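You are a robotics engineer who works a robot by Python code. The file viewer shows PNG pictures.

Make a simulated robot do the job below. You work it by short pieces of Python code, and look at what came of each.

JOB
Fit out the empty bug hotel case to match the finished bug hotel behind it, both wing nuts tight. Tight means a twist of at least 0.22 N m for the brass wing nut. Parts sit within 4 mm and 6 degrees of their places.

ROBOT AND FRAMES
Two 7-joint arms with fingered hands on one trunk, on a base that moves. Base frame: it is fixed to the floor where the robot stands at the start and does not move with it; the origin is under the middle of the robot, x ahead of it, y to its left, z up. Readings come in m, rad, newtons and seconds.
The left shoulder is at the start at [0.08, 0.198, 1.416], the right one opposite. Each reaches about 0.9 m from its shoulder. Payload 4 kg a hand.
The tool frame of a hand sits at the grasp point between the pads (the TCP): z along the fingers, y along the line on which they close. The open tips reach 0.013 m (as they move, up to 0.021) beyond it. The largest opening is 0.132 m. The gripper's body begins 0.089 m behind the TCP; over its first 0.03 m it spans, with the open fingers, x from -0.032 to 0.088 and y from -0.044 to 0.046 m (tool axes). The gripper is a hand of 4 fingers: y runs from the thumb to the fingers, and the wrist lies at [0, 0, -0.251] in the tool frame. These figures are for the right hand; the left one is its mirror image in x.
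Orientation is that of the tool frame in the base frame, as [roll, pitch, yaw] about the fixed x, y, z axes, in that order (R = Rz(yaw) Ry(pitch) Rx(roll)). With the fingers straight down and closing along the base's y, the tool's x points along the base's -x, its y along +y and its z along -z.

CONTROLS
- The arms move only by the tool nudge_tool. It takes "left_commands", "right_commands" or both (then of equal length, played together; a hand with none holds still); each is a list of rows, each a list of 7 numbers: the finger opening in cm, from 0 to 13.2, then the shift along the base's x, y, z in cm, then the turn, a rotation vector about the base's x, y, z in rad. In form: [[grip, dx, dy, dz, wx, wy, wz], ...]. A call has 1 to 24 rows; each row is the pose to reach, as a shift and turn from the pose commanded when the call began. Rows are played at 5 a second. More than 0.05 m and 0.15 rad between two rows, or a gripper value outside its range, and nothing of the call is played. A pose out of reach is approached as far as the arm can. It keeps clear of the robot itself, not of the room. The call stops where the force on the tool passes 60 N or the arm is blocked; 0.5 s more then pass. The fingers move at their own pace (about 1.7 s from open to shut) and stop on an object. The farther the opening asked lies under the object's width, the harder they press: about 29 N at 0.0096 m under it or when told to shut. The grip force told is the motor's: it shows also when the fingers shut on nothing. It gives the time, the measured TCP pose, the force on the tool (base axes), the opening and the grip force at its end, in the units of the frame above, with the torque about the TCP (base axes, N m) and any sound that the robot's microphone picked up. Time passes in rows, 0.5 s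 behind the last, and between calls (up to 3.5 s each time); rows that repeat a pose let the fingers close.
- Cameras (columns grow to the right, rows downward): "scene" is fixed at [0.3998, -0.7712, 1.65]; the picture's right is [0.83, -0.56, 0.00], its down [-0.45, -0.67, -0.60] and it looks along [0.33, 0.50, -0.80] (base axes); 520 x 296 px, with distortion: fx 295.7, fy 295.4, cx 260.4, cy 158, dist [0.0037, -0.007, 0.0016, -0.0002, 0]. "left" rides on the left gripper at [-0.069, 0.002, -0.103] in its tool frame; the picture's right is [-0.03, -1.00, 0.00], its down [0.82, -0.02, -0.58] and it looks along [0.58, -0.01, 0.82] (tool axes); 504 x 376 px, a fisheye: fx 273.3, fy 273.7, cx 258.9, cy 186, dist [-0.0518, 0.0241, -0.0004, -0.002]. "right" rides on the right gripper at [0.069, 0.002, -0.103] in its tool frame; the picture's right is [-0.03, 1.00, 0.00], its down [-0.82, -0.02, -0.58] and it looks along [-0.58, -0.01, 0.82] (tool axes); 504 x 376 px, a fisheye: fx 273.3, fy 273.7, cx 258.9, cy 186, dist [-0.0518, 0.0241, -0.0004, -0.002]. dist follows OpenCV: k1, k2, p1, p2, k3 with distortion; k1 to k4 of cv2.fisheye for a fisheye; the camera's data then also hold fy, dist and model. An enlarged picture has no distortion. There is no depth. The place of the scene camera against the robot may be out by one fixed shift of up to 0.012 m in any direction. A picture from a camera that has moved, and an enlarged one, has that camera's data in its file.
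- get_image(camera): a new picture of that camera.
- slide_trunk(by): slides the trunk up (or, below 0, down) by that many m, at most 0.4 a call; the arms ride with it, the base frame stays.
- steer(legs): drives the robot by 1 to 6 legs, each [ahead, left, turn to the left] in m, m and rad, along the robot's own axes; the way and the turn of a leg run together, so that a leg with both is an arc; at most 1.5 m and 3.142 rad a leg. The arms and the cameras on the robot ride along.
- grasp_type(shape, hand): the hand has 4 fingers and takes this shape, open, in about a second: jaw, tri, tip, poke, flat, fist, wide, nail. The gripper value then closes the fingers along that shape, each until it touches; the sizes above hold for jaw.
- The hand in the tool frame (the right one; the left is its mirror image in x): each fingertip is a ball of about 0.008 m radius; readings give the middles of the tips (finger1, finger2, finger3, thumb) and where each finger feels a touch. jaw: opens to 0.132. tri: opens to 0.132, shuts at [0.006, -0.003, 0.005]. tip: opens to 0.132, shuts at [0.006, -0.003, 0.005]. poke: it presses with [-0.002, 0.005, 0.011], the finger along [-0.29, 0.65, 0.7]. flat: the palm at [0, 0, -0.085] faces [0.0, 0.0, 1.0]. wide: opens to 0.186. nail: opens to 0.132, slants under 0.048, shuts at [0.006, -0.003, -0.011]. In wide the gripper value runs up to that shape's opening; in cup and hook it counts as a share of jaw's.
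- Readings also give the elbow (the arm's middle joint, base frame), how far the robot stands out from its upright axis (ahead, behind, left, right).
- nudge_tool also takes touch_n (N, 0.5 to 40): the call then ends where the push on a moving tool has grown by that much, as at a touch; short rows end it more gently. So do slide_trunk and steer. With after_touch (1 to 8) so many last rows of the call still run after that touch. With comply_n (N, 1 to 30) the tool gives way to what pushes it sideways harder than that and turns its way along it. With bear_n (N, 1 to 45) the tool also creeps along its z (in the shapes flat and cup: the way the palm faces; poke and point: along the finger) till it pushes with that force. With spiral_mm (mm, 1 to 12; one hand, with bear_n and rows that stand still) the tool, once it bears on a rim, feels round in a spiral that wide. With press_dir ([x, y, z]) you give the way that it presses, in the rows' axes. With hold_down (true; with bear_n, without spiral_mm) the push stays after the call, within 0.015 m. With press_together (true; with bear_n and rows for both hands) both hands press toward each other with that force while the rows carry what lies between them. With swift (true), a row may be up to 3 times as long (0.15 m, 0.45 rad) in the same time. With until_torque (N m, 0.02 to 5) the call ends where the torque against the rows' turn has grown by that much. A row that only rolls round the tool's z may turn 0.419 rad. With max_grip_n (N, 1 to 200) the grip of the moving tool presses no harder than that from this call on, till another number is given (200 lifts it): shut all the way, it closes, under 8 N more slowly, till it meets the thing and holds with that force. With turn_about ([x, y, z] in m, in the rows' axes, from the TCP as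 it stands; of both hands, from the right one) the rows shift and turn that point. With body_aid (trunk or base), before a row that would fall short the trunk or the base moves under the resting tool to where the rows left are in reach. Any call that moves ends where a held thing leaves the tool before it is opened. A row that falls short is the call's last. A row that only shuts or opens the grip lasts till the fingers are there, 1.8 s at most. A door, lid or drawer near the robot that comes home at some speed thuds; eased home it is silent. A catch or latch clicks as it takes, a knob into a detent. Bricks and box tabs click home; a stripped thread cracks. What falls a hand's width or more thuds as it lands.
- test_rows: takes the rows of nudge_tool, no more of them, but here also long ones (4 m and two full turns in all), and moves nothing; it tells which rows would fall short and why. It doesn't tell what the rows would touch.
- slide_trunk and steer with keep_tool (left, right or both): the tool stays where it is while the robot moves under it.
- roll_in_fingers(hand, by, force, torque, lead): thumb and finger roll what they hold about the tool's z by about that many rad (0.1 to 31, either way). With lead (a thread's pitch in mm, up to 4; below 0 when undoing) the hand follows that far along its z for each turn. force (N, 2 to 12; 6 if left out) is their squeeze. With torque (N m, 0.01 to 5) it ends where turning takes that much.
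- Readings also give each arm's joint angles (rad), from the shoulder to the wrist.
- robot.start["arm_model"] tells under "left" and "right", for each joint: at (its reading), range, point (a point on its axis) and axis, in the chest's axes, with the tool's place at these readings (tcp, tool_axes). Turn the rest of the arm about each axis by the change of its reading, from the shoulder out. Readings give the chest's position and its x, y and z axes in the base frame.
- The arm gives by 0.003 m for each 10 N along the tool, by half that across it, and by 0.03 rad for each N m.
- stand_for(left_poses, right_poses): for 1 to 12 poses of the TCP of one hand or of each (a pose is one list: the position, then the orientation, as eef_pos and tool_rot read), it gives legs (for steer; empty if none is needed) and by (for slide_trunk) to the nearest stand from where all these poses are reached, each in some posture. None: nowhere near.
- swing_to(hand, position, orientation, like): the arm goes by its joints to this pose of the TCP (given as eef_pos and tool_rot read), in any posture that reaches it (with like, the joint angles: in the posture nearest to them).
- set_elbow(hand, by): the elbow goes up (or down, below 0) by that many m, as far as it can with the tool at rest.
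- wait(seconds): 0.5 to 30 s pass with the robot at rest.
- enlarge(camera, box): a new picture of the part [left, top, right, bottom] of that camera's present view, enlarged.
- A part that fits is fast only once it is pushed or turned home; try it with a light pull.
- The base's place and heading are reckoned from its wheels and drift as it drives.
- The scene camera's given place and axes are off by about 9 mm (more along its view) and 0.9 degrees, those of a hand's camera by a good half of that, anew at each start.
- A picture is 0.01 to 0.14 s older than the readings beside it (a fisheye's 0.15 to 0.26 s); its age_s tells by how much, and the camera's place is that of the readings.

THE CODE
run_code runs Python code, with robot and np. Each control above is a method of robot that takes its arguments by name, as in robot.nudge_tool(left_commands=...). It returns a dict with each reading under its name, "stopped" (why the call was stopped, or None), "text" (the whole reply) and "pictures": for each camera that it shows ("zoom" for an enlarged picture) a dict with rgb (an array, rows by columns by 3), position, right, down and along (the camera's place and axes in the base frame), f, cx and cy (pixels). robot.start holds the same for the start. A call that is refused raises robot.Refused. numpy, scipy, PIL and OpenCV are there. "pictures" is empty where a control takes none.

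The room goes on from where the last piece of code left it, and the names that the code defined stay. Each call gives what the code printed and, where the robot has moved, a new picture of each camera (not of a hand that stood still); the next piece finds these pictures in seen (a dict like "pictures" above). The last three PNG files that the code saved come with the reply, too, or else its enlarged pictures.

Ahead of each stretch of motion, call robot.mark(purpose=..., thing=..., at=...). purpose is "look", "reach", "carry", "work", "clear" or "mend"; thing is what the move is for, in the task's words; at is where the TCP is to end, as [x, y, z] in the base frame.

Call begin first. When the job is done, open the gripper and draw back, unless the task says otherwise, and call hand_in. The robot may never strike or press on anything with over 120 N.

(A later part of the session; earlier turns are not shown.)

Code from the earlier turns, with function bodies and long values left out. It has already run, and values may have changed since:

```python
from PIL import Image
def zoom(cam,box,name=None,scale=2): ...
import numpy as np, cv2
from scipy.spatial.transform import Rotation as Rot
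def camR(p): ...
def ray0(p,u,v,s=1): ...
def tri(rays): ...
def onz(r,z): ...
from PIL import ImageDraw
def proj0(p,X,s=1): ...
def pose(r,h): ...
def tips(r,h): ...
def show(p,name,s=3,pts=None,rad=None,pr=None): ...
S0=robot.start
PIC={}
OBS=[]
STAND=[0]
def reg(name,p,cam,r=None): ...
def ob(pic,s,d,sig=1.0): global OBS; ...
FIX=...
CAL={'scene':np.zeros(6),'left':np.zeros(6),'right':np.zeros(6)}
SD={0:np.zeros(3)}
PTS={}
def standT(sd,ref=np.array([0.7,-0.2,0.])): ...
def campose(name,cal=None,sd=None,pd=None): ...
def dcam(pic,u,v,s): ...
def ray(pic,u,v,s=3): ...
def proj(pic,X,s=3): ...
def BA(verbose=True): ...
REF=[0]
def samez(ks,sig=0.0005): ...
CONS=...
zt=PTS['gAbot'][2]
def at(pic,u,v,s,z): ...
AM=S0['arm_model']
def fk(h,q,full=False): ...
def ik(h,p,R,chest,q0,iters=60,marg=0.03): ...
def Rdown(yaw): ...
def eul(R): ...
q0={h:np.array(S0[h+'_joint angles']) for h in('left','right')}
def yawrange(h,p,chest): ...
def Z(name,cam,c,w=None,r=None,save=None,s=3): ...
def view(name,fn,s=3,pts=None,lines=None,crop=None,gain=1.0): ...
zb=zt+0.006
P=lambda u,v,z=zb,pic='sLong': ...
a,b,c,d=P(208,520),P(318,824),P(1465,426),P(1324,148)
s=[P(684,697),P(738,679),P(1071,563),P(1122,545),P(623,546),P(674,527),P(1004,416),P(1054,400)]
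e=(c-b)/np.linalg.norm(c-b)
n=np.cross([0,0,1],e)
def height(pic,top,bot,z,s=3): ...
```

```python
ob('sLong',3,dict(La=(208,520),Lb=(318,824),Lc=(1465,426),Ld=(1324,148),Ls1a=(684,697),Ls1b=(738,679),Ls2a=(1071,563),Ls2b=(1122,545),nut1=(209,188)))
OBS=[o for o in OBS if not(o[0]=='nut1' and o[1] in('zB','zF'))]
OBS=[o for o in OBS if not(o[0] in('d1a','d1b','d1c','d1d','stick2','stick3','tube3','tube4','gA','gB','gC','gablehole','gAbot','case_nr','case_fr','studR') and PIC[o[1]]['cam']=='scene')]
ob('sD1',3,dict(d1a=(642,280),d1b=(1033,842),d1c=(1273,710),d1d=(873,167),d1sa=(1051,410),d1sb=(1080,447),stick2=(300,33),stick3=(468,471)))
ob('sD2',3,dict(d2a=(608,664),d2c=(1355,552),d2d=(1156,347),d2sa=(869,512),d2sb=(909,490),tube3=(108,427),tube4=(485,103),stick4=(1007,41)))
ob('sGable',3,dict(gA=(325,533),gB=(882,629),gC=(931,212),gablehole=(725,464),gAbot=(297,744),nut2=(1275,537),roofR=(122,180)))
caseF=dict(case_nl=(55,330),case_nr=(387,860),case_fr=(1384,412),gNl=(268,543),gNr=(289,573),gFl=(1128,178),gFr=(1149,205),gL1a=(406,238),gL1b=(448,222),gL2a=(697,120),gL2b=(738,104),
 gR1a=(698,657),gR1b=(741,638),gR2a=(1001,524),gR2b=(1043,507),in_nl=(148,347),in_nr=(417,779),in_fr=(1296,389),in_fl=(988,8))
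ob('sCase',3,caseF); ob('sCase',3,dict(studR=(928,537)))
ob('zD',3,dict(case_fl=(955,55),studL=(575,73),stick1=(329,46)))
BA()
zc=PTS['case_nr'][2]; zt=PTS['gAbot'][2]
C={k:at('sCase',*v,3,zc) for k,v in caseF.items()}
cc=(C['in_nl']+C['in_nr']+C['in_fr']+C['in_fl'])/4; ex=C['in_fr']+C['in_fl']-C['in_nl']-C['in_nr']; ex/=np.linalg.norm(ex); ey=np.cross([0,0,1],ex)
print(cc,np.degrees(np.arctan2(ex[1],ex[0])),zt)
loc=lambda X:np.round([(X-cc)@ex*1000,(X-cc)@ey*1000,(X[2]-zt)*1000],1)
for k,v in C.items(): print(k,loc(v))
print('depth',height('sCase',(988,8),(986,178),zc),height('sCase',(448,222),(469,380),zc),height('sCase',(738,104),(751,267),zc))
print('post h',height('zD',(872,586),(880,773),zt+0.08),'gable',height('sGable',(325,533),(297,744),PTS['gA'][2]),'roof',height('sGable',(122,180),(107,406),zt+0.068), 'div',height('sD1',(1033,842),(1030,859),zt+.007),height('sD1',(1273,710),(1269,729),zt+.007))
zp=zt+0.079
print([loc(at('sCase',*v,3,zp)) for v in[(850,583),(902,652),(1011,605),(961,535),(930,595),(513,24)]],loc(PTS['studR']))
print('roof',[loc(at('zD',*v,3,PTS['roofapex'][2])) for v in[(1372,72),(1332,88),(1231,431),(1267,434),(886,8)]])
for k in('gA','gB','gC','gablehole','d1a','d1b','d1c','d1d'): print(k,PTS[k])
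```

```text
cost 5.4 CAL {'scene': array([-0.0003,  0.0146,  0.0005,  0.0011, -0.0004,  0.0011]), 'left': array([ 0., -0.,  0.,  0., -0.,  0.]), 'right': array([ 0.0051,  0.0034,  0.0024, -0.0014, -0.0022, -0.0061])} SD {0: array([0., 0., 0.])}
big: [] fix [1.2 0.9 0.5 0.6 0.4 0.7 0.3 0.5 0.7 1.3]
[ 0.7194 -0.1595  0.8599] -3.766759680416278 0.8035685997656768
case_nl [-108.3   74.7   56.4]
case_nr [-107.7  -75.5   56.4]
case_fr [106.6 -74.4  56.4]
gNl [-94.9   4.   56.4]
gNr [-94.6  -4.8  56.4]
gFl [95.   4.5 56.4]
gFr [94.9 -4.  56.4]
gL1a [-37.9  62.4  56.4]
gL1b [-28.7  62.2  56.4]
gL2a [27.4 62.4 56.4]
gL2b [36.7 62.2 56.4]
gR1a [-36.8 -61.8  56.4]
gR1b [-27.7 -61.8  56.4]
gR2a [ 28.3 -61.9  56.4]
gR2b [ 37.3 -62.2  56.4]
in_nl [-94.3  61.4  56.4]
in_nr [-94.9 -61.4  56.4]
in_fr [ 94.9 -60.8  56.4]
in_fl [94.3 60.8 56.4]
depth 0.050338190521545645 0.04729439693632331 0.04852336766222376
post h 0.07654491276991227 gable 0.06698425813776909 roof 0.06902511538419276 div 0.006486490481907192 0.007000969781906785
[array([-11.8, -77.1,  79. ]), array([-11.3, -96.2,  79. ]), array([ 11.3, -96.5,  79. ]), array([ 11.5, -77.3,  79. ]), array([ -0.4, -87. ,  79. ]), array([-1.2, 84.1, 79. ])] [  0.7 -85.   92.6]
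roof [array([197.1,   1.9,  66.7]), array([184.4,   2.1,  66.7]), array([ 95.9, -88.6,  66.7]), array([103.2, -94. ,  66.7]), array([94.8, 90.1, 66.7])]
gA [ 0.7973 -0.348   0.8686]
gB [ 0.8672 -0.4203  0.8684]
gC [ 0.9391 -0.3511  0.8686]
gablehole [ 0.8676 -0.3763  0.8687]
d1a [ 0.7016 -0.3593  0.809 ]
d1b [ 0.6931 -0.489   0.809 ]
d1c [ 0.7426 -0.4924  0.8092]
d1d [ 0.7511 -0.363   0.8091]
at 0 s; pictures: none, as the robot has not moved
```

```python
print('mast',at('l0',237,197,1,0.275),at('l0',308,199,1,0.275),'front',at('l0',275,112,1,0.2),at('l0',275,128,1,0.275))
def slerp(R0,R1,f): return Rot.from_rotvec(f*Rot.from_matrix(R1@R0.T).as_rotvec()).as_matrix()@R0
def Rz(a): return Rot.from_rotvec([0,0,a]).as_matrix()
def Rx(a): return Rot.from_rotvec([a,0,0]).as_matrix()
def Ry(a): return Rot.from_rotvec([0,a,0]).as_matrix()
def follow(h,q,poses,chest):
    qs=[]
    for p,R in poses:
        q,ok=ik(h,p,R,chest,q)
        if not ok: return None
        qs.append(q)
    return np.array(qs)
def marg(h,q):
    lo,hi=np.array(AM[h]['range']).T; return np.minimum(q-lo,hi-q).min(axis=0) if q.ndim>1 else np.minimum(q-lo,hi-q)
D=np.radians
def tiltpath(p0,y0,p1,y1,tilt,n=20):  # tilt about the tool's own x
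    return [(np.array(p0)*(1-f)+np.array(p1)*f,Rdown(y0+(y1-y0)*f)@Rx(tilt*f)) for f in np.linspace(0,1,n)]
ch=np.array([0.47,-0.2,1.40])
for H in[(0.80,-0.25,1.02)]:
  for psi in(-60,-30,0,30,60,90):     # yaw of the board's long axis; right hand tilts so that its z leans to the left of that axis
    for tr in(45,60,90):
        res=[]
        for yr in(psi,psi+180,psi-180):
            q,ok=ik('right',H,Rdown(0),ch,q0['right'],200)
            sgn=-1 if yr==psi else 1
            qs=follow('right',q,tiltpath(H,0,H,D(yr),0,12)+tiltpath(H,D(yr),H,D(yr),sgn*D(tr),12),ch)
            res.append(None if qs is None else np.round(qs[-1][4:],1))
        rl=[]
        for yl in(psi,psi+180):
            q,ok=ik('left',H,Rdown(0),ch,q0['left'],200)
            sgn=1 if yl==psi else -1
            qs=follow('left',q,tiltpath(H,0,H,D(yl),0,12)+tiltpath(H,D(yl),H,D(yl),sgn*D(90-tr),12),ch)
            rl.append(None if qs is None else np.round(qs[-1][4:],1))
        print(psi,tr,'R',res,'L',rl)
print((Rdown(0)@Rx(-D(45)))[:,2])
```

```text
mast [-0.0345  0.1283  0.275 ] [-0.0376 -0.1429  0.275 ] front [ 0.2779 -0.0017  0.2   ] [0.2492 0.0007 0.275 ]
-60 45 R [array([2.8, 1.4, 2.8]), array([ 2.8,  1.2, -0.3]), None] L [None, array([ 2.5,  2.8, -0.2])]
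-60 60 R [None, None, None] L [None, array([ 2.4,  2.8, -0.1])]
-60 90 R [None, None, None] L [array([ 2.1,  2.6, -2.9]), array([1.9, 2.8, 0. ])]
-30 45 R [None, None, None] L [array([ 2.8,  2.7, -2.6]), array([2.8, 2.8, 0.5])]
-30 60 R [None, None, None] L [array([ 2.6,  2.7, -2.5]), array([2.5, 2.8, 0.5])]
-30 90 R [None, None, None] L [array([ 2. ,  2.7, -2.5]), array([1.9, 2.8, 0.6])]
0 45 R [array([2.8, 2.8, 0.7]), array([ 2.8,  2.8, -2.4]), None] L [None, None]
0 60 R [None, None, None] L [array([ 2.7,  2.4, -1.8]), array([2.7, 2.4, 1.3])]
0 90 R [None, None, None] L [array([ 1.9,  2.8, -2. ]), array([1.9, 2.8, 1.1])]
30 45 R [array([2.6, 2.8, 0. ]), None, None] L [None, None]
30 60 R [None, None, None] L [array([ 2.6,  2.1, -1.1]), array([2.6, 2.1, 2.1])]
30 90 R [None, None, None] L [array([ 1.9,  2.8, -1.5]), array([1.9, 2.8, 1.6])]
60 45 R [None, None, None] L [array([ 2.3,  1.6, -0. ]), None]
60 60 R [None, None, None] L [array([ 2.2,  2.1, -0.4]), array([2.2, 2.1, 2.8])]
60 90 R [None, None, None] L [array([ 1.9,  2.8, -1. ]), array([1.9, 2.8, 2.1])]
90 45 R [None, None, None] L [array([1.7, 2.1, 0.3]), None]
90 60 R [None, None, None] L [array([1.8, 2.3, 0. ]), array([1.6, 2.5, 3. ])]
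90 90 R [None, None, None] L [array([ 1.9,  2.8, -0.5]), array([1.9, 2.8, 2.7])]
[ 0.      0.7071 -0.7071]
at 0 s; pictures: none, as the robot has not moved
```

```python
import time
def ikm(h,p,R,chest,q,iters=40):
    # IK with null-space push away from limits
    lo,hi=np.array(AM[h]['range']).T; q=np.array(q,float); p=np.array(p)-chest
    for it in range(iters):
        t,Rt,pts,axs=fk(h,q,True)
        e=np.r_[p-t,0.3*Rot.from_matrix(R@Rt.T).as_rotvec()]
        J=np.r_[np.cross(axs,t-pts).T,0.3*axs.T]
        Jp=J.T@np.linalg.inv(J@J.T+1e-5*np.eye(6)); g=np.exp(-(q-lo)/0.2)-np.exp(-(hi-q)/0.2)
        dn=(np.eye(7)-Jp@J)@g*0.25; dn*=min(1,0.1/(np.abs(dn).max()+1e-9))
        dq=Jp@e+dn; dq*=min(1,0.3/(np.abs(dq).max()+1e-9)); q=q+dq
        if np.linalg.norm(e)<5e-4 and np.abs(dn).max()<0.004: break
    t,Rt=fk(h,q); return q,np.linalg.norm(p-t)<0.003
def followm(h,q,poses,chest,iters=8):
    qs=[]
    for p,R in poses:
        q,ok=ikm(h,p,R,chest,q,iters)
        if not ok: return None
        qs.append(q)
    return np.array(qs)
t0=time.time()
def best(h,H,yaw,tilt,ch,br=1):
    qq=q0[h].copy()
    if br<0: qq[4:6]*=-1
    q,ok=ikm(h,H,Rdown(0),ch,qq,150)
    R1=Rz(D(yaw))@Rx(D(tilt))@Rdown(0)
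    qs=followm(h,q,[(H,slerp(Rdown(0),Rz(D(yaw))@Rx(D(tilt))@Rz(-D(yaw))@Rdown(0),f)) for f in np.linspace(0,1,10)],ch)
    if qs is None: return None
    m=marg(h,qs[-1])[:6]; return round(float(m.min()),2),int(m.argmin()+1),round(float(qs[-1][5]),1)
for H in[(0.80,-0.30,1.02),(0.90,-0.30,1.02)]:
  for psi in(-120,-90,-70,-50,-30,0):
    print(H,psi,[(tr,best('right',H,psi,tr,ch),best('left',H,psi,tr-90,ch)) for tr in(45,65,90)],'neg',best('right',H,psi,90,ch,-1))
print(time.time()-t0)
```

```text
(0.8, -0.3, 1.02) -120 [(45, (0.38, 2, 2.4), (-0.31, 4, 2.9)), (65, (0.43, 6, 2.4), (0.04, 4, 2.8)), (90, (0.34, 6, 2.5), (0.25, 6, 2.6))] neg (-2.14, 5, -4.3)
(0.8, -0.3, 1.02) -90 [(45, (0.19, 4, 1.7), (-0.15, 4, 2.9)), (65, (0.24, 2, 1.6), (0.11, 6, 2.8)), (90, (0.3, 1, 1.9), (0.25, 6, 2.6))] neg None
(0.8, -0.3, 1.02) -70 [(45, (0.09, 4, 1.2), (0.06, 6, 2.8)), (65, (0.1, 2, 0.4), (0.15, 6, 2.7)), (90, (0.24, 3, 0.6), (0.25, 6, 2.6))] neg (-2.83, 6, -5.7)
(0.8, -0.3, 1.02) -50 [(45, (-0.34, 5, 1.7), (0.1, 5, 2.7)), (65, (-0.9, 5, 1.6), (0.21, 6, 2.7)), (90, None, (0.25, 6, 2.6))] neg None
(0.8, -0.3, 1.02) -30 [(45, (-0.27, 5, 2.2), (-0.06, 5, 2.6)), (65, (-0.66, 5, 2.2), (0.28, 5, 2.6)), (90, (-0.96, 5, 2.3), (0.25, 6, 2.6))] neg None
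(0.8, -0.3, 1.02) 0 [(45, (0.08, 5, 2.8), (-0.27, 5, 2.1)), (65, (-0.1, 5, 2.9), (0.26, 5, 2.4)), (90, (-0.2, 5, 3.0), (0.25, 6, 2.6))] neg (-0.41, 5, -3.2)
(0.9, -0.3, 1.02) -120 [(45, (0.57, 2, 2.1), None), (65, (0.59, 2, 1.9), (0.09, 4, 2.7)), (90, (0.69, 2, 1.9), (0.34, 6, 2.5))] neg (-2.45, 5, -4.4)
(0.9, -0.3, 1.02) -90 [(45, (0.42, 4, 1.6), (0.06, 4, 2.7)), (65, (0.4, 4, 1.0), (0.17, 6, 2.7)), (90, (0.44, 3, 0.9), (0.34, 6, 2.5))] neg None
(0.9, -0.3, 1.02) -70 [(45, (0.04, 5, 1.5), (0.1, 6, 2.8)), (65, (-0.4, 5, 0.8), (0.22, 6, 2.6)), (90, (-2.31, 5, 0.4), (0.34, 6, 2.5))] neg (-3.03, 6, -5.9)
(0.9, -0.3, 1.02) -50 [(45, (-0.23, 5, 1.8), (0.12, 5, 2.7)), (65, (-0.82, 5, 1.4), (0.27, 6, 2.6)), (90, (-1.52, 5, 1.3), (0.34, 6, 2.5))] neg None
(0.9, -0.3, 1.02) -30 [(45, (-0.25, 5, 2.2), (-0.06, 5, 2.6)), (65, (-0.76, 5, 2.0), (0.26, 5, 2.5)), (90, None, (0.34, 6, 2.5))] neg None
(0.9, -0.3, 1.02) 0 [(45, (0.01, 5, 2.7), (-0.28, 5, 2.1)), (65, (-0.35, 5, 2.7), (0.21, 5, 2.4)), (90, (-0.68, 5, 2.6), (0.34, 6, 2.5))] neg (-0.79, 6, -3.6)
9.251489400863647
at 0 s; pictures: none, as the robot has not moved
```

```python
def RH(psi=-90,tilt=90,yaw=90):  # right hand at hand-over, thumb up
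    return Rz(D(psi))@Rx(D(tilt))@Rz(-D(psi))@Rdown(D(yaw+psi+90))
for chz in(1.416,1.36):
  ch=np.array([0.30,-0.2,chz])
  for H in[(0.74,-0.25,1.03),(0.78,-0.27,1.03)]:
    for psi in(-94,-110):
      out=[]
      for pk,yw in[((0.614,-0.586,0.815),-15),((0.898,-0.583,0.815),-4),((0.724,-0.393,0.815),-94)]:
        q,ok=ikm('right',(0.66,-0.48,1.0),Rdown(0),ch,q0['right'],100)
        pk=np.array(pk); up=pk+[0,0,0.13]
        ps=[(np.array([0.66,-0.48,1.0])*(1-f)+pk*f,Rdown(D(yw)*f)) for f in np.linspace(0,1,10)]+[(up,Rdown(D(yw)))]
        ps+=[(up*(1-f)+np.array(H)*f,Rz(D(psi))@Rx(D(90*f))@Rz(-D(psi))@Rdown(D(yw+(psi+180-yw)*f))) for f in np.linspace(0,1,20)]
        qs=followm('right',q,ps,ch)
        out.append(None if qs is None else (round(float(marg('right',qs).min()),2),int(marg('right',qs).argmin()+1),round(float(np.abs(np.diff(qs[10:],axis=0)).max()),2)))
      ql,ok=ikm('left',np.array(H)+[0,0.066,0],Rdown(D(psi+180)),ch,q0['left'],150)
      print(chz,H,psi,out,np.round(qs[-1],2) if qs is not None else None,'L',np.round(ql,2))
```

```text
1.416 (0.74, -0.25, 1.03) -94 [(-0.0, 5, 0.25), None, (0.25, 6, 0.14)] [-0.98 -0.56  0.28  1.73  1.16  1.23  1.37] L [-0.47 -0.3   1.3   0.98  2.08  2.6  -0.67]
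1.416 (0.74, -0.25, 1.03) -110 [(0.25, 6, 0.17), None, (0.25, 6, 0.11)] [-1.08 -0.44  0.45  1.47  1.03  1.71  1.15] L [-0.47 -0.3   1.3   0.98  2.08  2.6  -0.95]
1.416 (0.78, -0.27, 1.03) -94 [(-0.01, 5, 0.23), None, (0.25, 6, 0.16)] [-0.76 -0.51  0.25  1.72  1.22  0.98  1.46] L [-0.47 -0.07  1.16  0.86  2.13  2.54 -0.62]
1.416 (0.78, -0.27, 1.03) -110 [(0.25, 6, 0.15), None, (0.25, 6, 0.11)] [-0.91 -0.41  0.42  1.47  1.11  1.5   1.24] L [-0.47 -0.07  1.16  0.86  2.13  2.54 -0.9 ]
1.36 (0.74, -0.25, 1.03) -94 [(0.08, 3, 0.21), (0.08, 3, 0.23), (0.08, 3, 0.14)] [-0.98 -0.63  0.37  1.87  1.26  1.23  1.18] L [-0.47 -0.33  1.56  0.79  1.96  2.74 -0.78]
1.36 (0.74, -0.25, 1.03) -110 [(0.08, 3, 0.18), (0.08, 3, 0.17), (0.08, 3, 0.12)] [-1.08 -0.52  0.55  1.6   1.06  1.71  0.99] L [-0.47 -0.33  1.56  0.79  1.96  2.74 -1.06]
1.36 (0.78, -0.27, 1.03) -94 [(0.08, 5, 0.19), (0.08, 3, 0.23), (0.08, 3, 0.15)] [-0.76 -0.59  0.35  1.86  1.36  0.97  1.24] L [-0.47 -0.08  1.41  0.67  2.03  2.66 -0.72]
1.36 (0.78, -0.27, 1.03) -110 [(0.08, 3, 0.17), (0.08, 3, 0.16), (0.08, 3, 0.12)] [-0.91 -0.49  0.53  1.6   1.16  1.49  1.07] L [-0.47 -0.08  1.41  0.67  2.03  2.66 -1.  ]
at 0 s; pictures: none, as the robot has not moved
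```

```python
ST=[S0]
def rep(r,hands=('left','right')):
    ST[0]=r
    print('t',r['clock'],'stopped:',r['stopped'])
    for h in hands:
        p,R=pose(r,h)
        print(h,p,'rpy',np.round(np.degrees(r[h+'_tool_rot']),1),'F',r[h+'_force'],'T',r[h+'_wrist_torque'],'w',r[h+'_gripper_width'],'gf',r[h+'_gripper_force'],'q',np.round(r[h+'_joint angles'],2))
    ex=[l for l in r['text'].split('\n') if not l.startswith(('left_','right_','clock','trunk travel','robot x','stands out','chest'))]
    if ex: print(ex)
    return r
robot.mark(purpose='reach',thing='long divider',at=[0.614,-0.586,0.815])
r=robot.steer(legs=[[0.34,-0.20,0.0]]); print(r['text']); ST[0]=r
STAND[0]=1; SD[1]=np.zeros(3)
print(r['pictures'].keys())
```

```text
clock: 3.1
left_eef_pos: [0.8713, -0.1445, 0.9857]
left_tool_rot: [3.139, -0.005, -3.141]
left_force: [0.1, -0.2, 0.4]
left_wrist_torque: [0.01, -0.02, 0.02]
left_gripper_width: 0.1319
left_gripper_force: 0.1
left_shape: jaw
left_fingertips: [[-0.0186, 0.0743, 0.0045], [0.0179, 0.0741, 0.0044], [0.0182, -0.0741, 0.0058], [-0.0181, -0.0741, 0.0051]]
left_joint angles: [-0.304, 0.351, 0.211, 1.473, 1.932, 2.768, -2.477]
left_elbow: [0.5899, -0.0563, 1.1339]
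right_eef_pos: [0.7065, -0.485, 1.0222]
right_tool_rot: [3.14, -0.003, -3.14]
right_force: [0.0, 0.6, -1.1]
right_wrist_torque: [0.01, -0.01, 0.03]
right_gripper_width: 0.1317
right_gripper_force: 0.0
right_shape: jaw
right_fingertips: [[0.0179, 0.0742, 0.0051], [-0.0183, 0.0743, 0.0051], [-0.018, -0.0741, 0.0048], [0.0177, -0.0745, 0.0048]]
right_joint angles: [0.293, -0.712, 1.25, 1.524, 1.845, 2.862, -0.017]
right_elbow: [0.4317, -0.4001, 1.1595]
trunk travel left (down, up): [-0.825, 0.015]
robot x, y, heading: [0.3412, -0.201, -0.004]
stands out: [0.623, 0.275, 0.281, 0.366]
chest position: [0.3473, -0.2042, 1.4151]
chest axes: [[1.0, 0.0014, -0.0033], [-0.0013, 1.0, 0.0012], [0.0033, -0.0012, 1.0]]
dict_keys([])
at 3 s; pictures: scene, right, left
```

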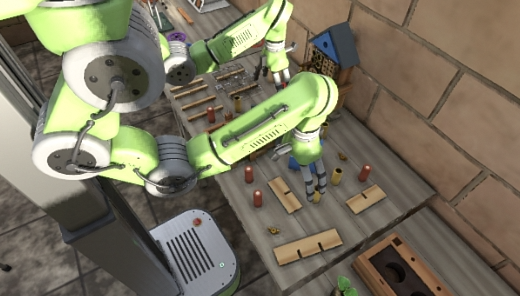

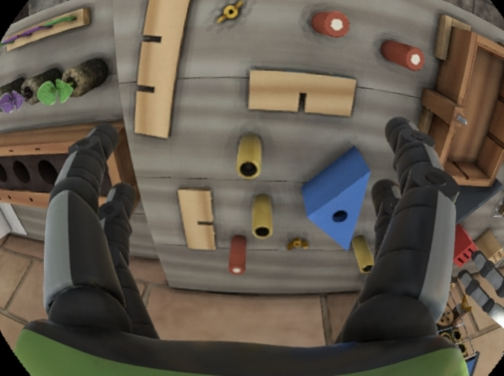

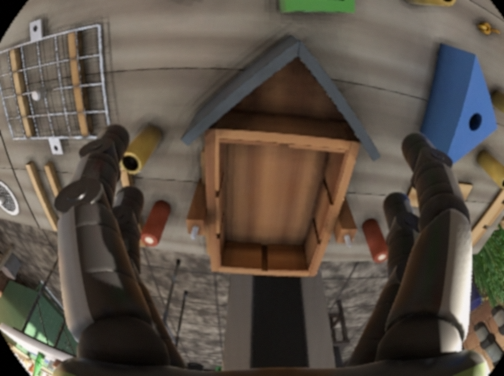

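```python
def ZB(name,cam,box,save=None,s=3,**k):
    p=zoom(cam,box); reg(name,p,cam,ST[0])
    if save: view(name,save,s,**k)
    return p
ZB('r1a','right',[125,0,365,150],'a.png'); ZB('r1b','right',[170,125,385,285],'b.png'); ZB('l1a','left',[180,95,380,290],'c.png',gain=1.3)
reg('r1',seen['right'],'right',ST[0]); reg('l1',seen['left'],'left',ST[0])
for n in('r1a','r1b','l1a'): print(PIC[n]['p']['rgb'].shape,PIC[n]['p']['f'])
def mount(p,r,h):
    t,R=pose(r,h); return R.T@(p['position']-t),Rot.from_matrix(R.T@camR(p)).as_rotvec()
for h in('left','right'): print(mount(S0['pictures'][h],S0,h),mount(seen[h],ST[0],h))
```

```text
(504, 504, 3) 422.9
(504, 504, 3) 565.5
(504, 504, 3) 608.5
(array([-0.0713,  0.0034, -0.1037]), array([-0.4788,  0.491 , -1.5413])) (array([-0.0689,  0.0029, -0.1033]), array([-0.475 ,  0.49  , -1.5423]))
(array([ 0.0704,  0.0016, -0.1057]), array([-0.4788, -0.4904,  1.5423])) (array([ 0.0695,  0.0021, -0.1025]), array([-0.4787, -0.4887,  1.5409]))
at 3 s; pictures: a.png, b.png, c.png
```

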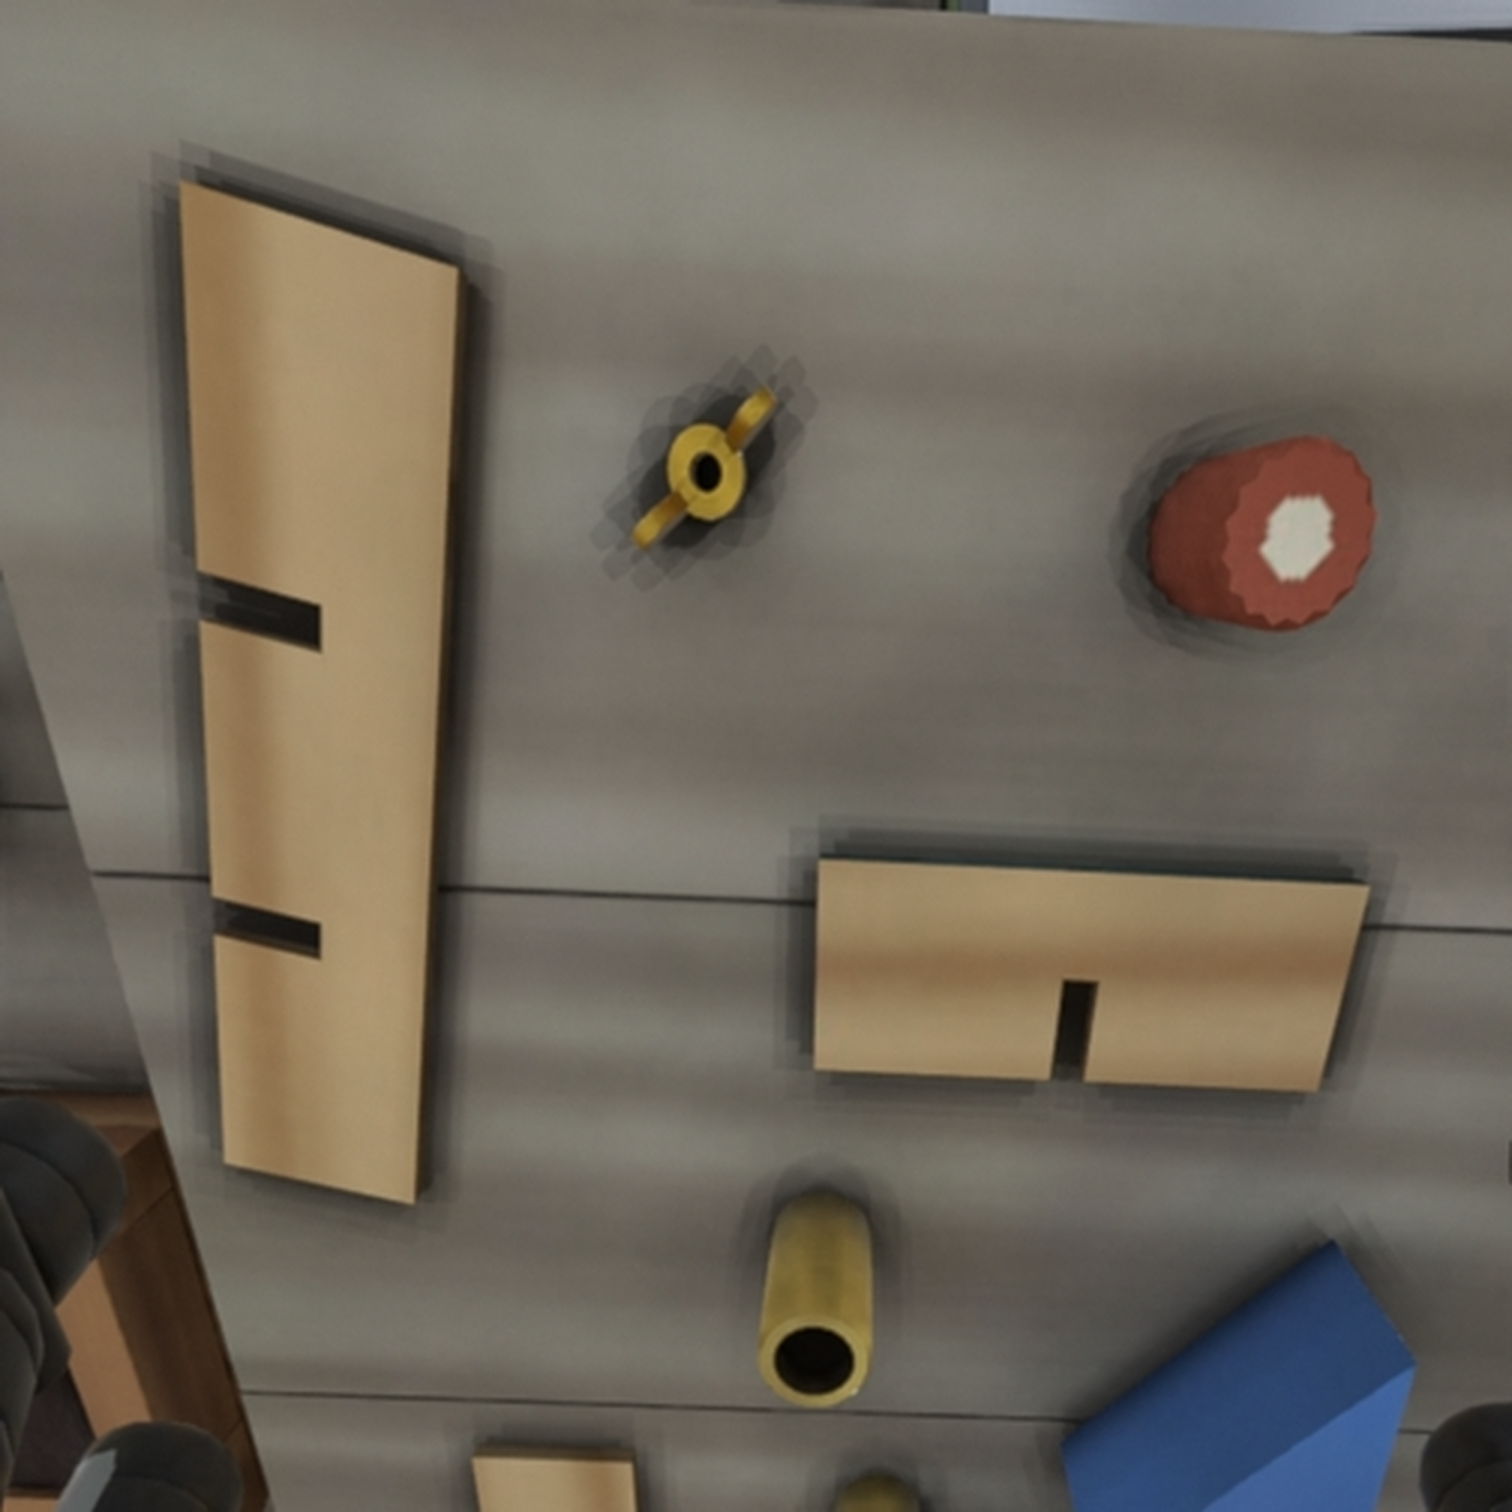

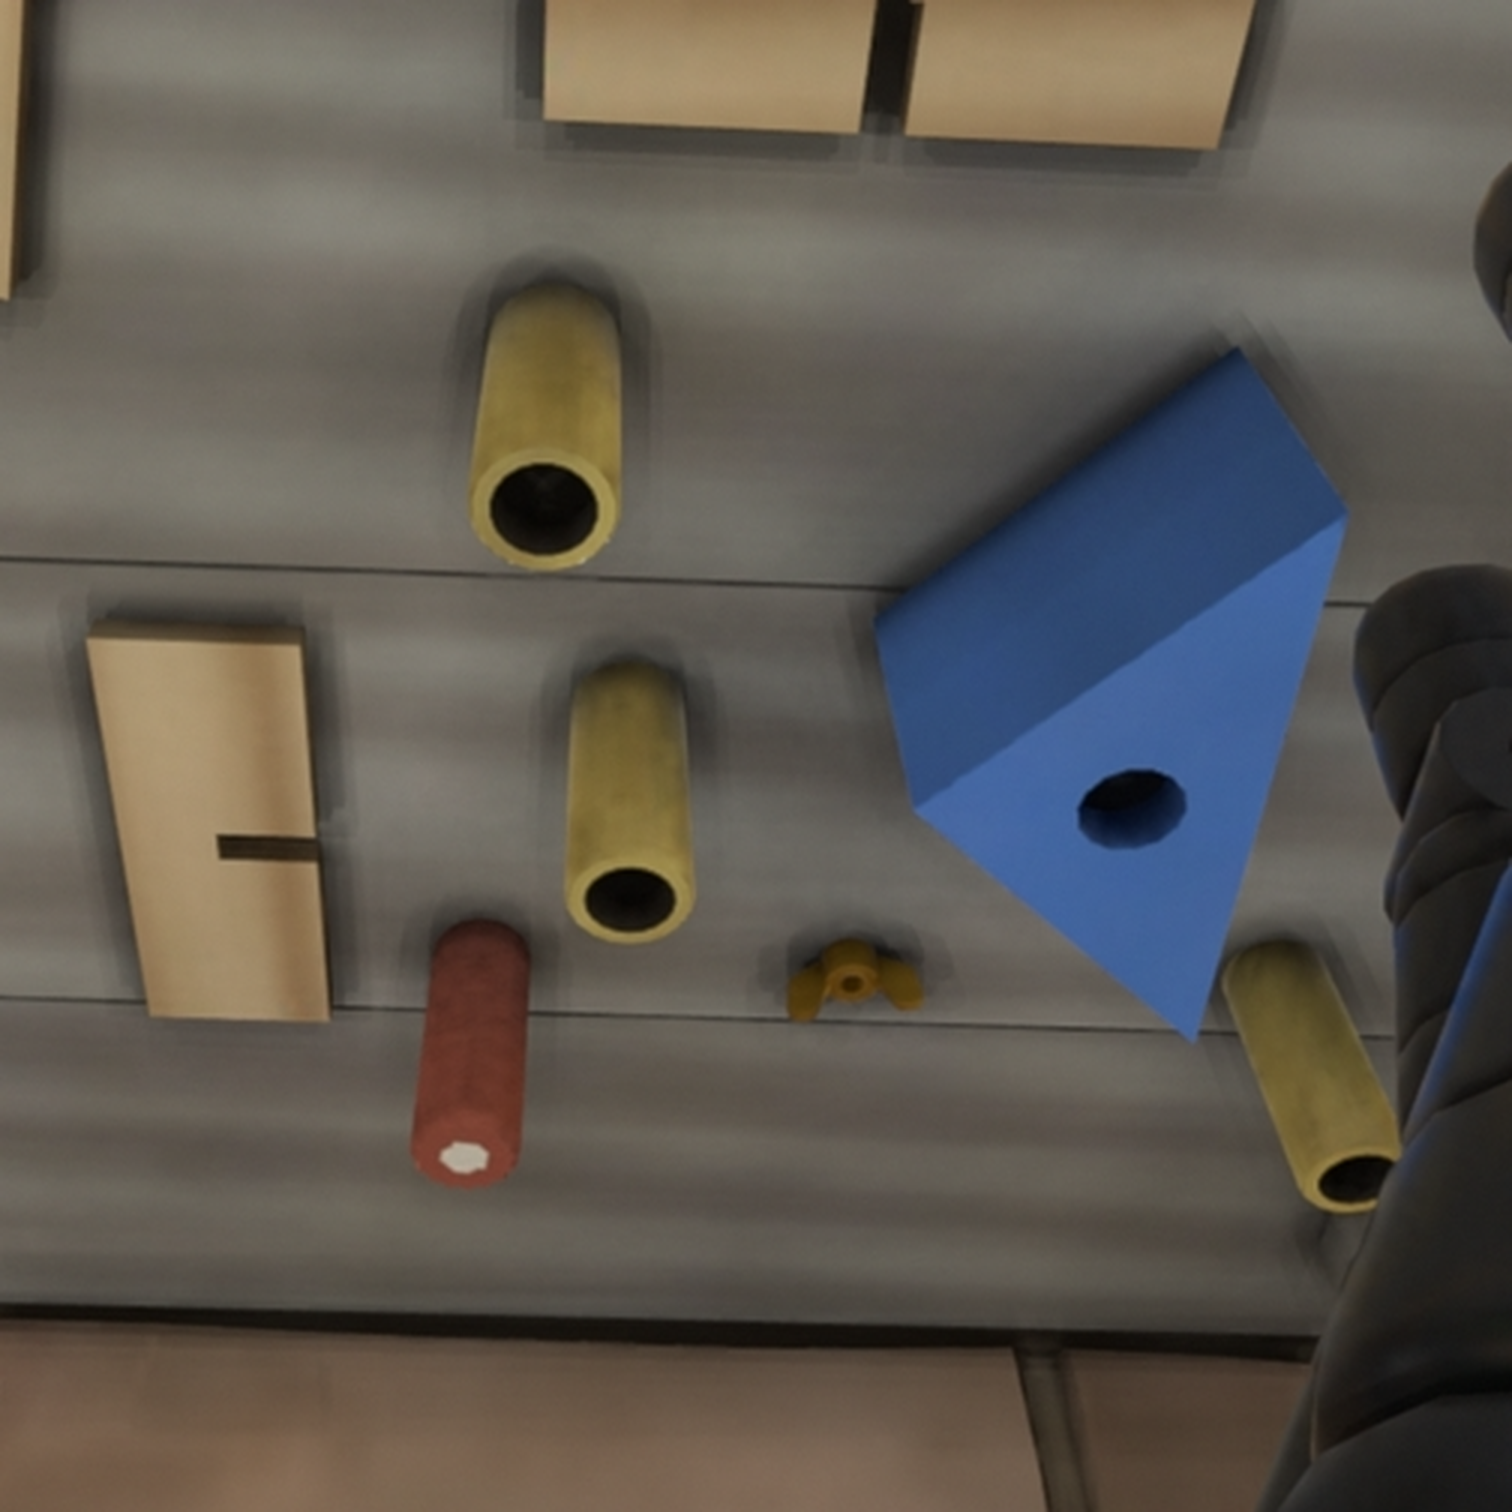

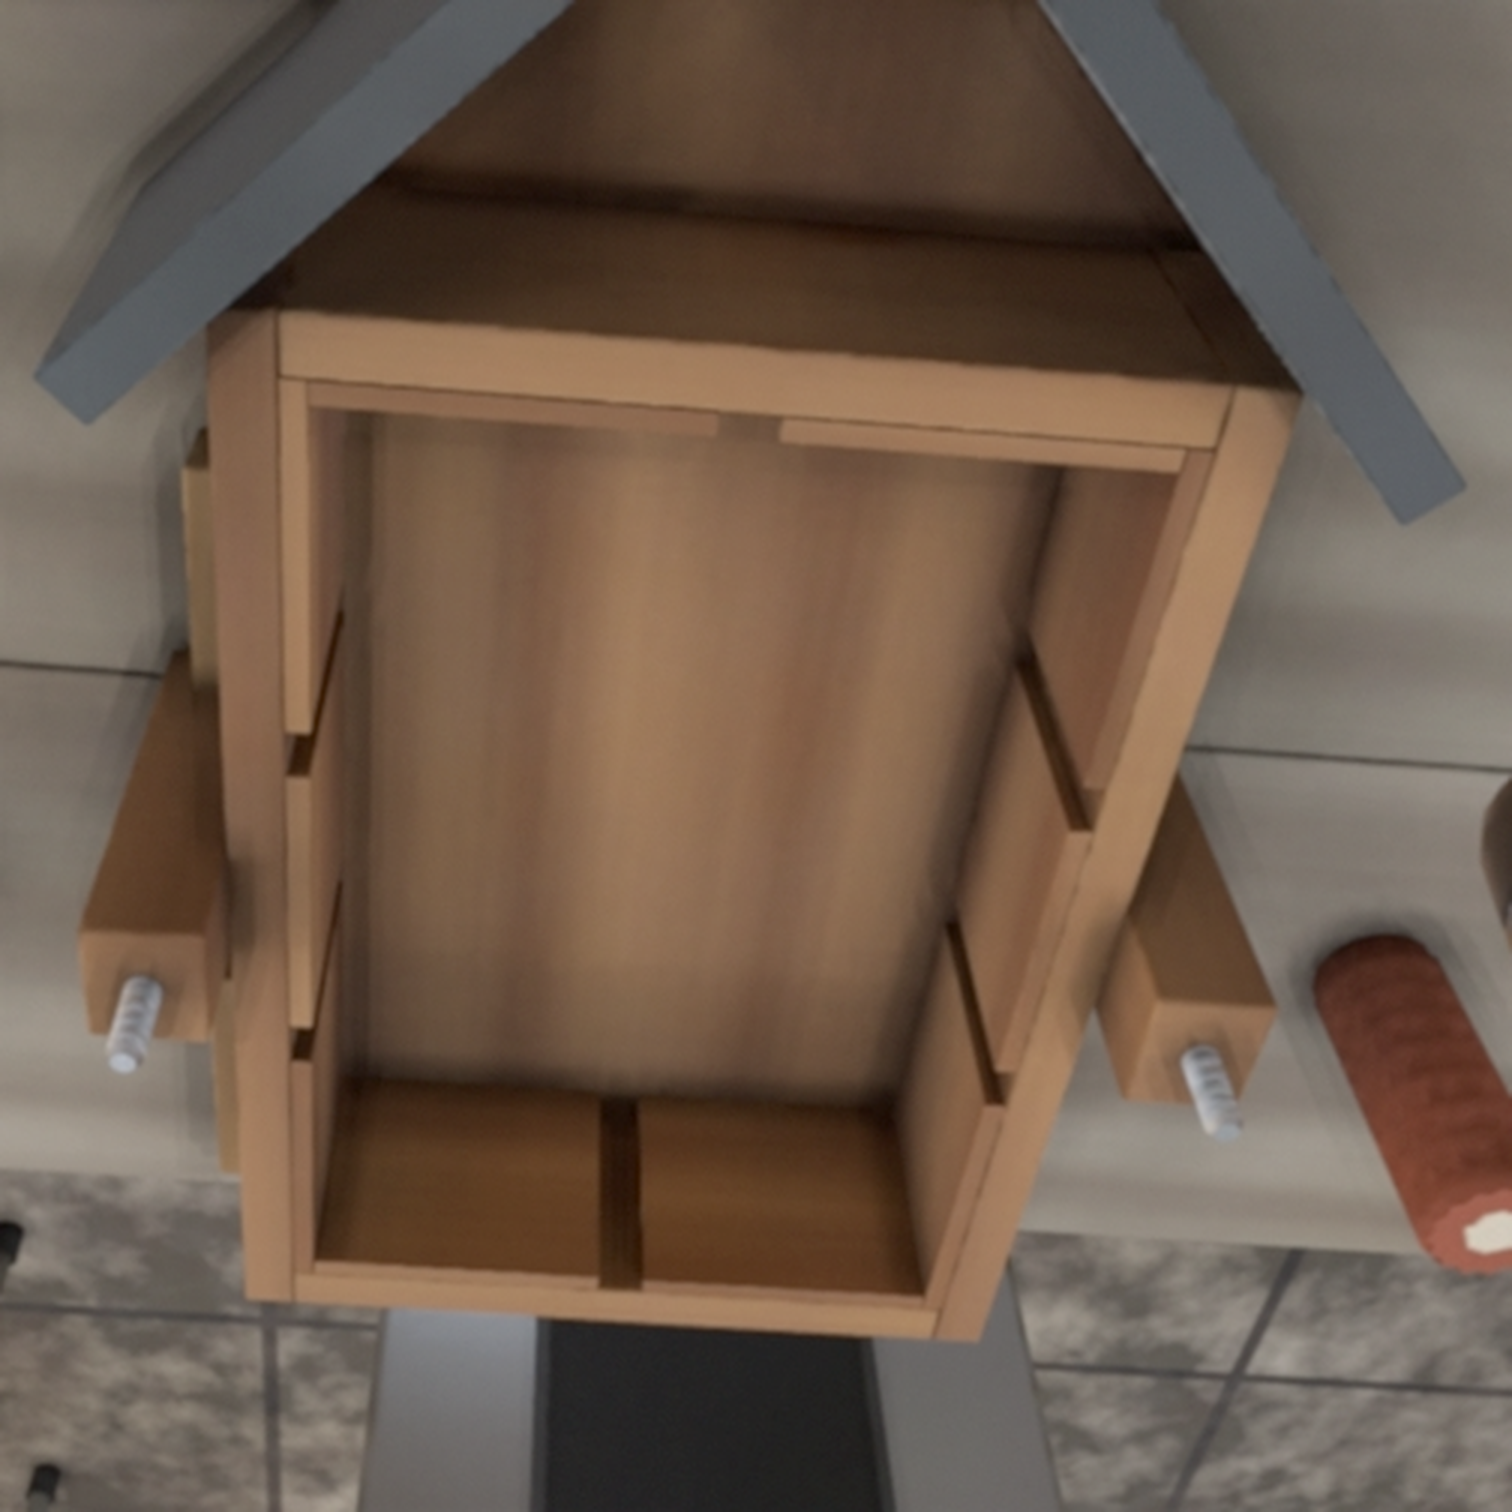

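```python
VD={}; MOUNT={}
def vkey(e): return None if e['cam']=='scene' else (e['cam'],)+tuple(np.round(e['p']['position'],4))
def prep():
    seenk={}
    for n,e in PIC.items():
        k=vkey(e); e['k']=k
        if k and k not in seenk: seenk[k]=e
    for h in('left','right'):
        ms=[mount(e['p'],e['r'],h) for k,e in seenk.items() if k[0]==h]
        MOUNT[h]=(np.mean([m[0] for m in ms],0),Rot.from_rotvec([m[1] for m in ms]).mean().as_matrix())
    for n,e in PIC.items():
        p=e['p']; e['R0']=camR(p); e['o0']=np.array(p['position'],float)
        if e['k']:
            t,R=pose(e['r'],e['cam']); mo,mR=MOUNT[e['cam']]
            e['o0']=(e['o0']+t+R@mo)/2; e['R0']=slerp(e['R0'],R@mR,0.5); VD.setdefault(e['k'],np.zeros(6))
def campose(name,cal=None,sd=None,vd=None):
    cal=cal or CAL; sd=sd or SD; vd=vd or VD; e=PIC[name]
    if 'o0' not in e: prep()
    c=cal[e['cam']]+(vd.get(e['k'],0) if e['k'] else 0)
    o=e['o0']+e['R0']@c[:3]; R=e['R0']@Rot.from_rotvec(c[3:]).as_matrix()
    if e['k']:
        Rs,ts=standT(sd[e['stand']]); o=Rs@o+ts; R=Rs@R
    return o,R
def truemount(h):
    mo,mR=MOUNT[h]; c=CAL[h]; return mo+mR@c[:3],mR@Rot.from_rotvec(c[3:]).as_matrix()
TF=[]  # (hand, point in tool frame, pic,u,v,s,sigma)
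def BA(verbose=True):
    from collections import Counter
    prep()
    vs={}
    for o in OBS: vs.setdefault(o[0],set()).add(PIC[o[1]]['k'])
    names=[k for k in vs if len(vs[k])>=2]
    obs=[(o[0],o[1],dcam(o[1],o[2],o[3],o[4]),o[5]) for o in OBS if o[0] in names]
    fix=[(f[0],f[1],dcam(f[1],f[2],f[3],f[4]),f[5],f[6] if len(f)>6 else PIC[f[1]]['stand']) for f in FIX]
    tf=[(f[0],f[1],dcam(f[2],f[3],f[4],f[5]),f[6]) for f in TF]
    X0=[PTS[k] if k in PTS else tri([ray(o[1],o[2],o[3],o[4]) for o in OBS if o[0]==k])[0] for k in names]
    st=sorted(SD); cams=['scene','left','right']; pics=sorted(set(o[1] for o in obs)|set(f[1] for f in fix))
    vk=sorted(set(PIC[n]['k'] for n in pics if PIC[n]['k']))
    x0=np.r_[np.concatenate([CAL[c] for c in cams]),np.concatenate([SD[k] for k in st]),np.concatenate([VD[k] for k in vk]),np.ravel(X0)]
    n1=18+3*len(st); n0=n1+6*len(vk); ix={k:i for i,k in enumerate(names)}
    oi=np.array([ix[o[0]] for o in obs]); op=np.array([pics.index(o[1]) for o in obs]); od=np.array([o[2] for o in obs]); osg=np.array([o[3] for o in obs]); osc=np.array([PIC[o[1]]['cam']=='scene' for o in obs])
    def unpack(x): return {c:x[6*i:6*i+6] for i,c in enumerate(cams)},{k:x[18+3*i:21+3*i] for i,k in enumerate(st)},{k:x[n1+6*i:n1+6*i+6] for i,k in enumerate(vk)},x[n0:].reshape(-1,3)
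    cache={}
    def res(x,raw=False):
        cal,sd,vd,X=unpack(x); key=x[:n0].tobytes()
        if cache.get('k')!=key:
            tmp={}; cp=[]
            for n in pics:
                kk=PIC[n]['k']
                if kk not in tmp: tmp[kk]=campose(n,cal,sd,vd)
                cp.append(tmp[kk])
            cache.update(k=key,O=np.array([c[0] for c in cp]),R=np.array([c[1] for c in cp]))
        O,R=cache['O'],cache['R']
        Y=np.einsum('nji,nj->ni',R[op],X[oi]-O[op]); dist=np.linalg.norm(Y,axis=1); e=Y/(Y*od).sum(1)[:,None]-od
        sg=osg*np.where(osc,0.0005,np.hypot(0.001,0.0002/dist)); out=[(e/sg[:,None]).ravel()]; rw=list(np.linalg.norm(e,axis=1)*dist*1000)
        for Xf,pic,d,sig,stn in fix:
            i=pics.index(pic); Rs,ts=standT(sd[stn]); Yf=R[i].T@(Rs@Xf+ts-O[i]); ef=Yf-(Yf@d)*d; out.append(ef/sig); rw.append(np.linalg.norm(ef)*1000)
        for h,Xt,d,sig in tf:
            mo,mR=MOUNT[h]; c=cal[h]; Yf=Rot.from_rotvec(c[3:]).as_matrix().T@(mR.T@(Xt-mo)-c[:3]); ef=Yf-(Yf@d)*d; out.append(ef/sig); rw.append(np.linalg.norm(ef)*1000)
        if raw: return rw
        out+= [cal['scene']/[.009,.009,.012,.012,.012,.012],cal['left']/[.004,.004,.005,.008,.008,.008],cal['right']/[.004,.004,.005,.008,.008,.008]]
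        for k in st: out.append(sd[k]/(1e-5 if k==REF[0] else np.array([.01,.01,.02])))
        for k in vk: out.append(vd[k]/[.0008,.0008,.0008,.002,.002,.002])
        Pp={k:X[i] for k,i in ix.items()}
        for c in CONS:
            try: out.append(np.atleast_1d(c(Pp)))
            except KeyError: pass
        return np.concatenate(out)
    x=x0
    for it in range(5):
        r0=res(x); J=np.array([(res(x+1e-6*np.eye(1,len(x),j)[0])-r0)/1e-6 for j in range(len(x))]).T
        w=np.ones_like(r0) if it==0 else (1+(r0/2)**2)**-0.25
        w[np.abs(J).max(1)>5e4]=1
        dx=np.linalg.lstsq(J*w[:,None],-r0*w,rcond=None)[0]; x=x+dx
        if it>1 and np.abs(dx).max()<5e-5: break
    cal,sd,vd,X=unpack(x); CAL.update(cal); SD.update(sd); VD.update(vd); PTS.update({k:X[i] for k,i in ix.items()})
    rw=res(x,True)
    if verbose:
        print('chi2',round((res(x)**2).sum(),1),'n',len(obs),'CAL',CAL,'SD',SD)
        print('big:',[(o[0],o[1],round(float(r),1)) for o,r in zip(obs,rw) if r>0.8],'fix',np.round(rw[len(obs):],1))
    return names
FIX=FIX[:6]
tr_=np.array(S0['right_fingertips']); tl_=np.array(S0['left_fingertips'])
TF=[('right',tr_[3],'r0',308,420,3,0.002),('right',tr_[2],'r0',366,592,3,0.002),('right',tr_[0],'r0',1207,400,3,0.002),('right',tr_[1],'r0',1160,585,3,0.002)]
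ob('r1a',3,dict(Lb=(180,180),La=(460,269),Ld=(415,1203),Lc=(224,1163),Ls1a=(197,570),Ls1b=(199,621),Ls2a=(212,896),Ls2b=(214,935),nut1=(706,472),stick3=(1298,538),d1b=(818,859),d1a=(1370,885),d1d=(1318,1091),d1c=(814,1068),d1sb=(1051,1079),d1sa=(1086,1081),tube3=(814,1361),gA=(1416,1362),gAbot=(1334,1240)))
ob('r1b',3,dict(tube4=(631,899),stick4=(464,1157),gB=(917,811),gC=(1196,1043),gablehole=(1132,809),nut2=(852,984),d2a=(301,645),d2b=(87,638),d2c=(149,1016),d2d=(330,1021),d2sa=(316,837),d2sb=(318,861),tube2=(1358,1179)))
ob('zC',2,dict(tube2=(488,87))); ob('zB',2,dict(d2b=(712,300)),1.5)
ob('l1a',3,dict(case_nl=(247,1298),case_nr=(978,1341),case_fr=(1302,392),case_fl=(209,309),in_nl=(315,1262),in_nr=(924,1296),in_fr=(1178,472),in_fl=(309,406),gFl=(716,436),gFr=(779,441),gNl=(599,1277),gNr=(642,1280),
 gL2b=(309,733),gL2a=(310,776),gL1b=(312,1027),gL1a=(312,1059),gR2b=(1081,787),gR2a=(1068,828),gR1b=(995,1071),gR1a=(985,1102),studL=(124,1060),studR=(1227,1128),stick2=(1494,1233),roofR=(1466,486)))
CONS=[samez(['stick2','stick3','stick4','stick1']),samez(['tube1','tube2','tube3','tube4']),samez(['gA','gB','gC','gablehole']),samez(['d1a','d1b','d1c','d1d','La','Lb','Lc','Ld','d2a','d2b','d2c','d2d']),samez(list(caseF)+['case_fl'],0.0004)]
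t0=time.time(); BA(); print(time.time()-t0)
for k in('La','Lb','Lc','Ld','d1a','d2a','gA','gAbot','stick3','tube3','nut1','nut2','in_nl','in_nr','in_fr','in_fl','gFl','gFr','gNl','gNr','studL','studR','roofR'): print(k,PTS[k])
view('l1','a.png',2,pts=tips(ST[0],'left')@standT(SD[1])[0].T+standT(SD[1])[1])
```

```text
chi2 58.1 n 130 CAL {'scene': array([-0.0006,  0.0165,  0.0018,  0.0035, -0.0002,  0.0004]), 'left': array([-0.0006,  0.0009,  0.0013, -0.0053, -0.0078, -0.0001]), 'right': array([ 0.0048,  0.0043,  0.0004,  0.0005, -0.0014, -0.007 ])} SD {0: array([0., 0., 0.]), 1: array([-0.0059,  0.0022, -0.0038])}
big: [('case_fr', 'sCase', 1.1), ('d2b', 'zB', 1.1)] fix [1.2 1.2 0.6 0.7 0.4 0.8 0.3 0.6 1.  1.3]
1.0316450595855713
La [ 0.5899 -0.5513  0.8085]
Lb [ 0.5767 -0.5994  0.8086]
Lc [ 0.7651 -0.6504  0.8087]
Ld [ 0.7782 -0.6024  0.8084]
d1a [ 0.702  -0.3585  0.8084]
d2a [ 0.8668 -0.5542  0.8084]
gA [ 0.7976 -0.347   0.8679]
gAbot [ 0.7971 -0.3474  0.8027]
stick3 [ 0.6344 -0.4041  0.869 ]
tube3 [ 0.7937 -0.4918  0.8686]
nut1 [ 0.6212 -0.5075  0.8118]
nut2 [ 0.9801 -0.4189  0.812 ]
in_nl [ 0.6296 -0.091   0.8589]
in_nr [ 0.6213 -0.2135  0.8586]
in_fr [ 0.8107 -0.2251  0.8588]
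in_fl [ 0.8182 -0.1026  0.8587]
gFl [ 0.8149 -0.1594  0.8588]
gFr [ 0.8143 -0.1682  0.8588]
gNl [ 0.6256 -0.1478  0.8586]
gNr [ 0.6252 -0.1565  0.8587]
studL [ 0.7251 -0.0726  0.8948]
studR [ 0.7151 -0.2434  0.8954]
roofR [ 0.8156 -0.2598  0.8705]
at 3 s; pictures: a.png
```

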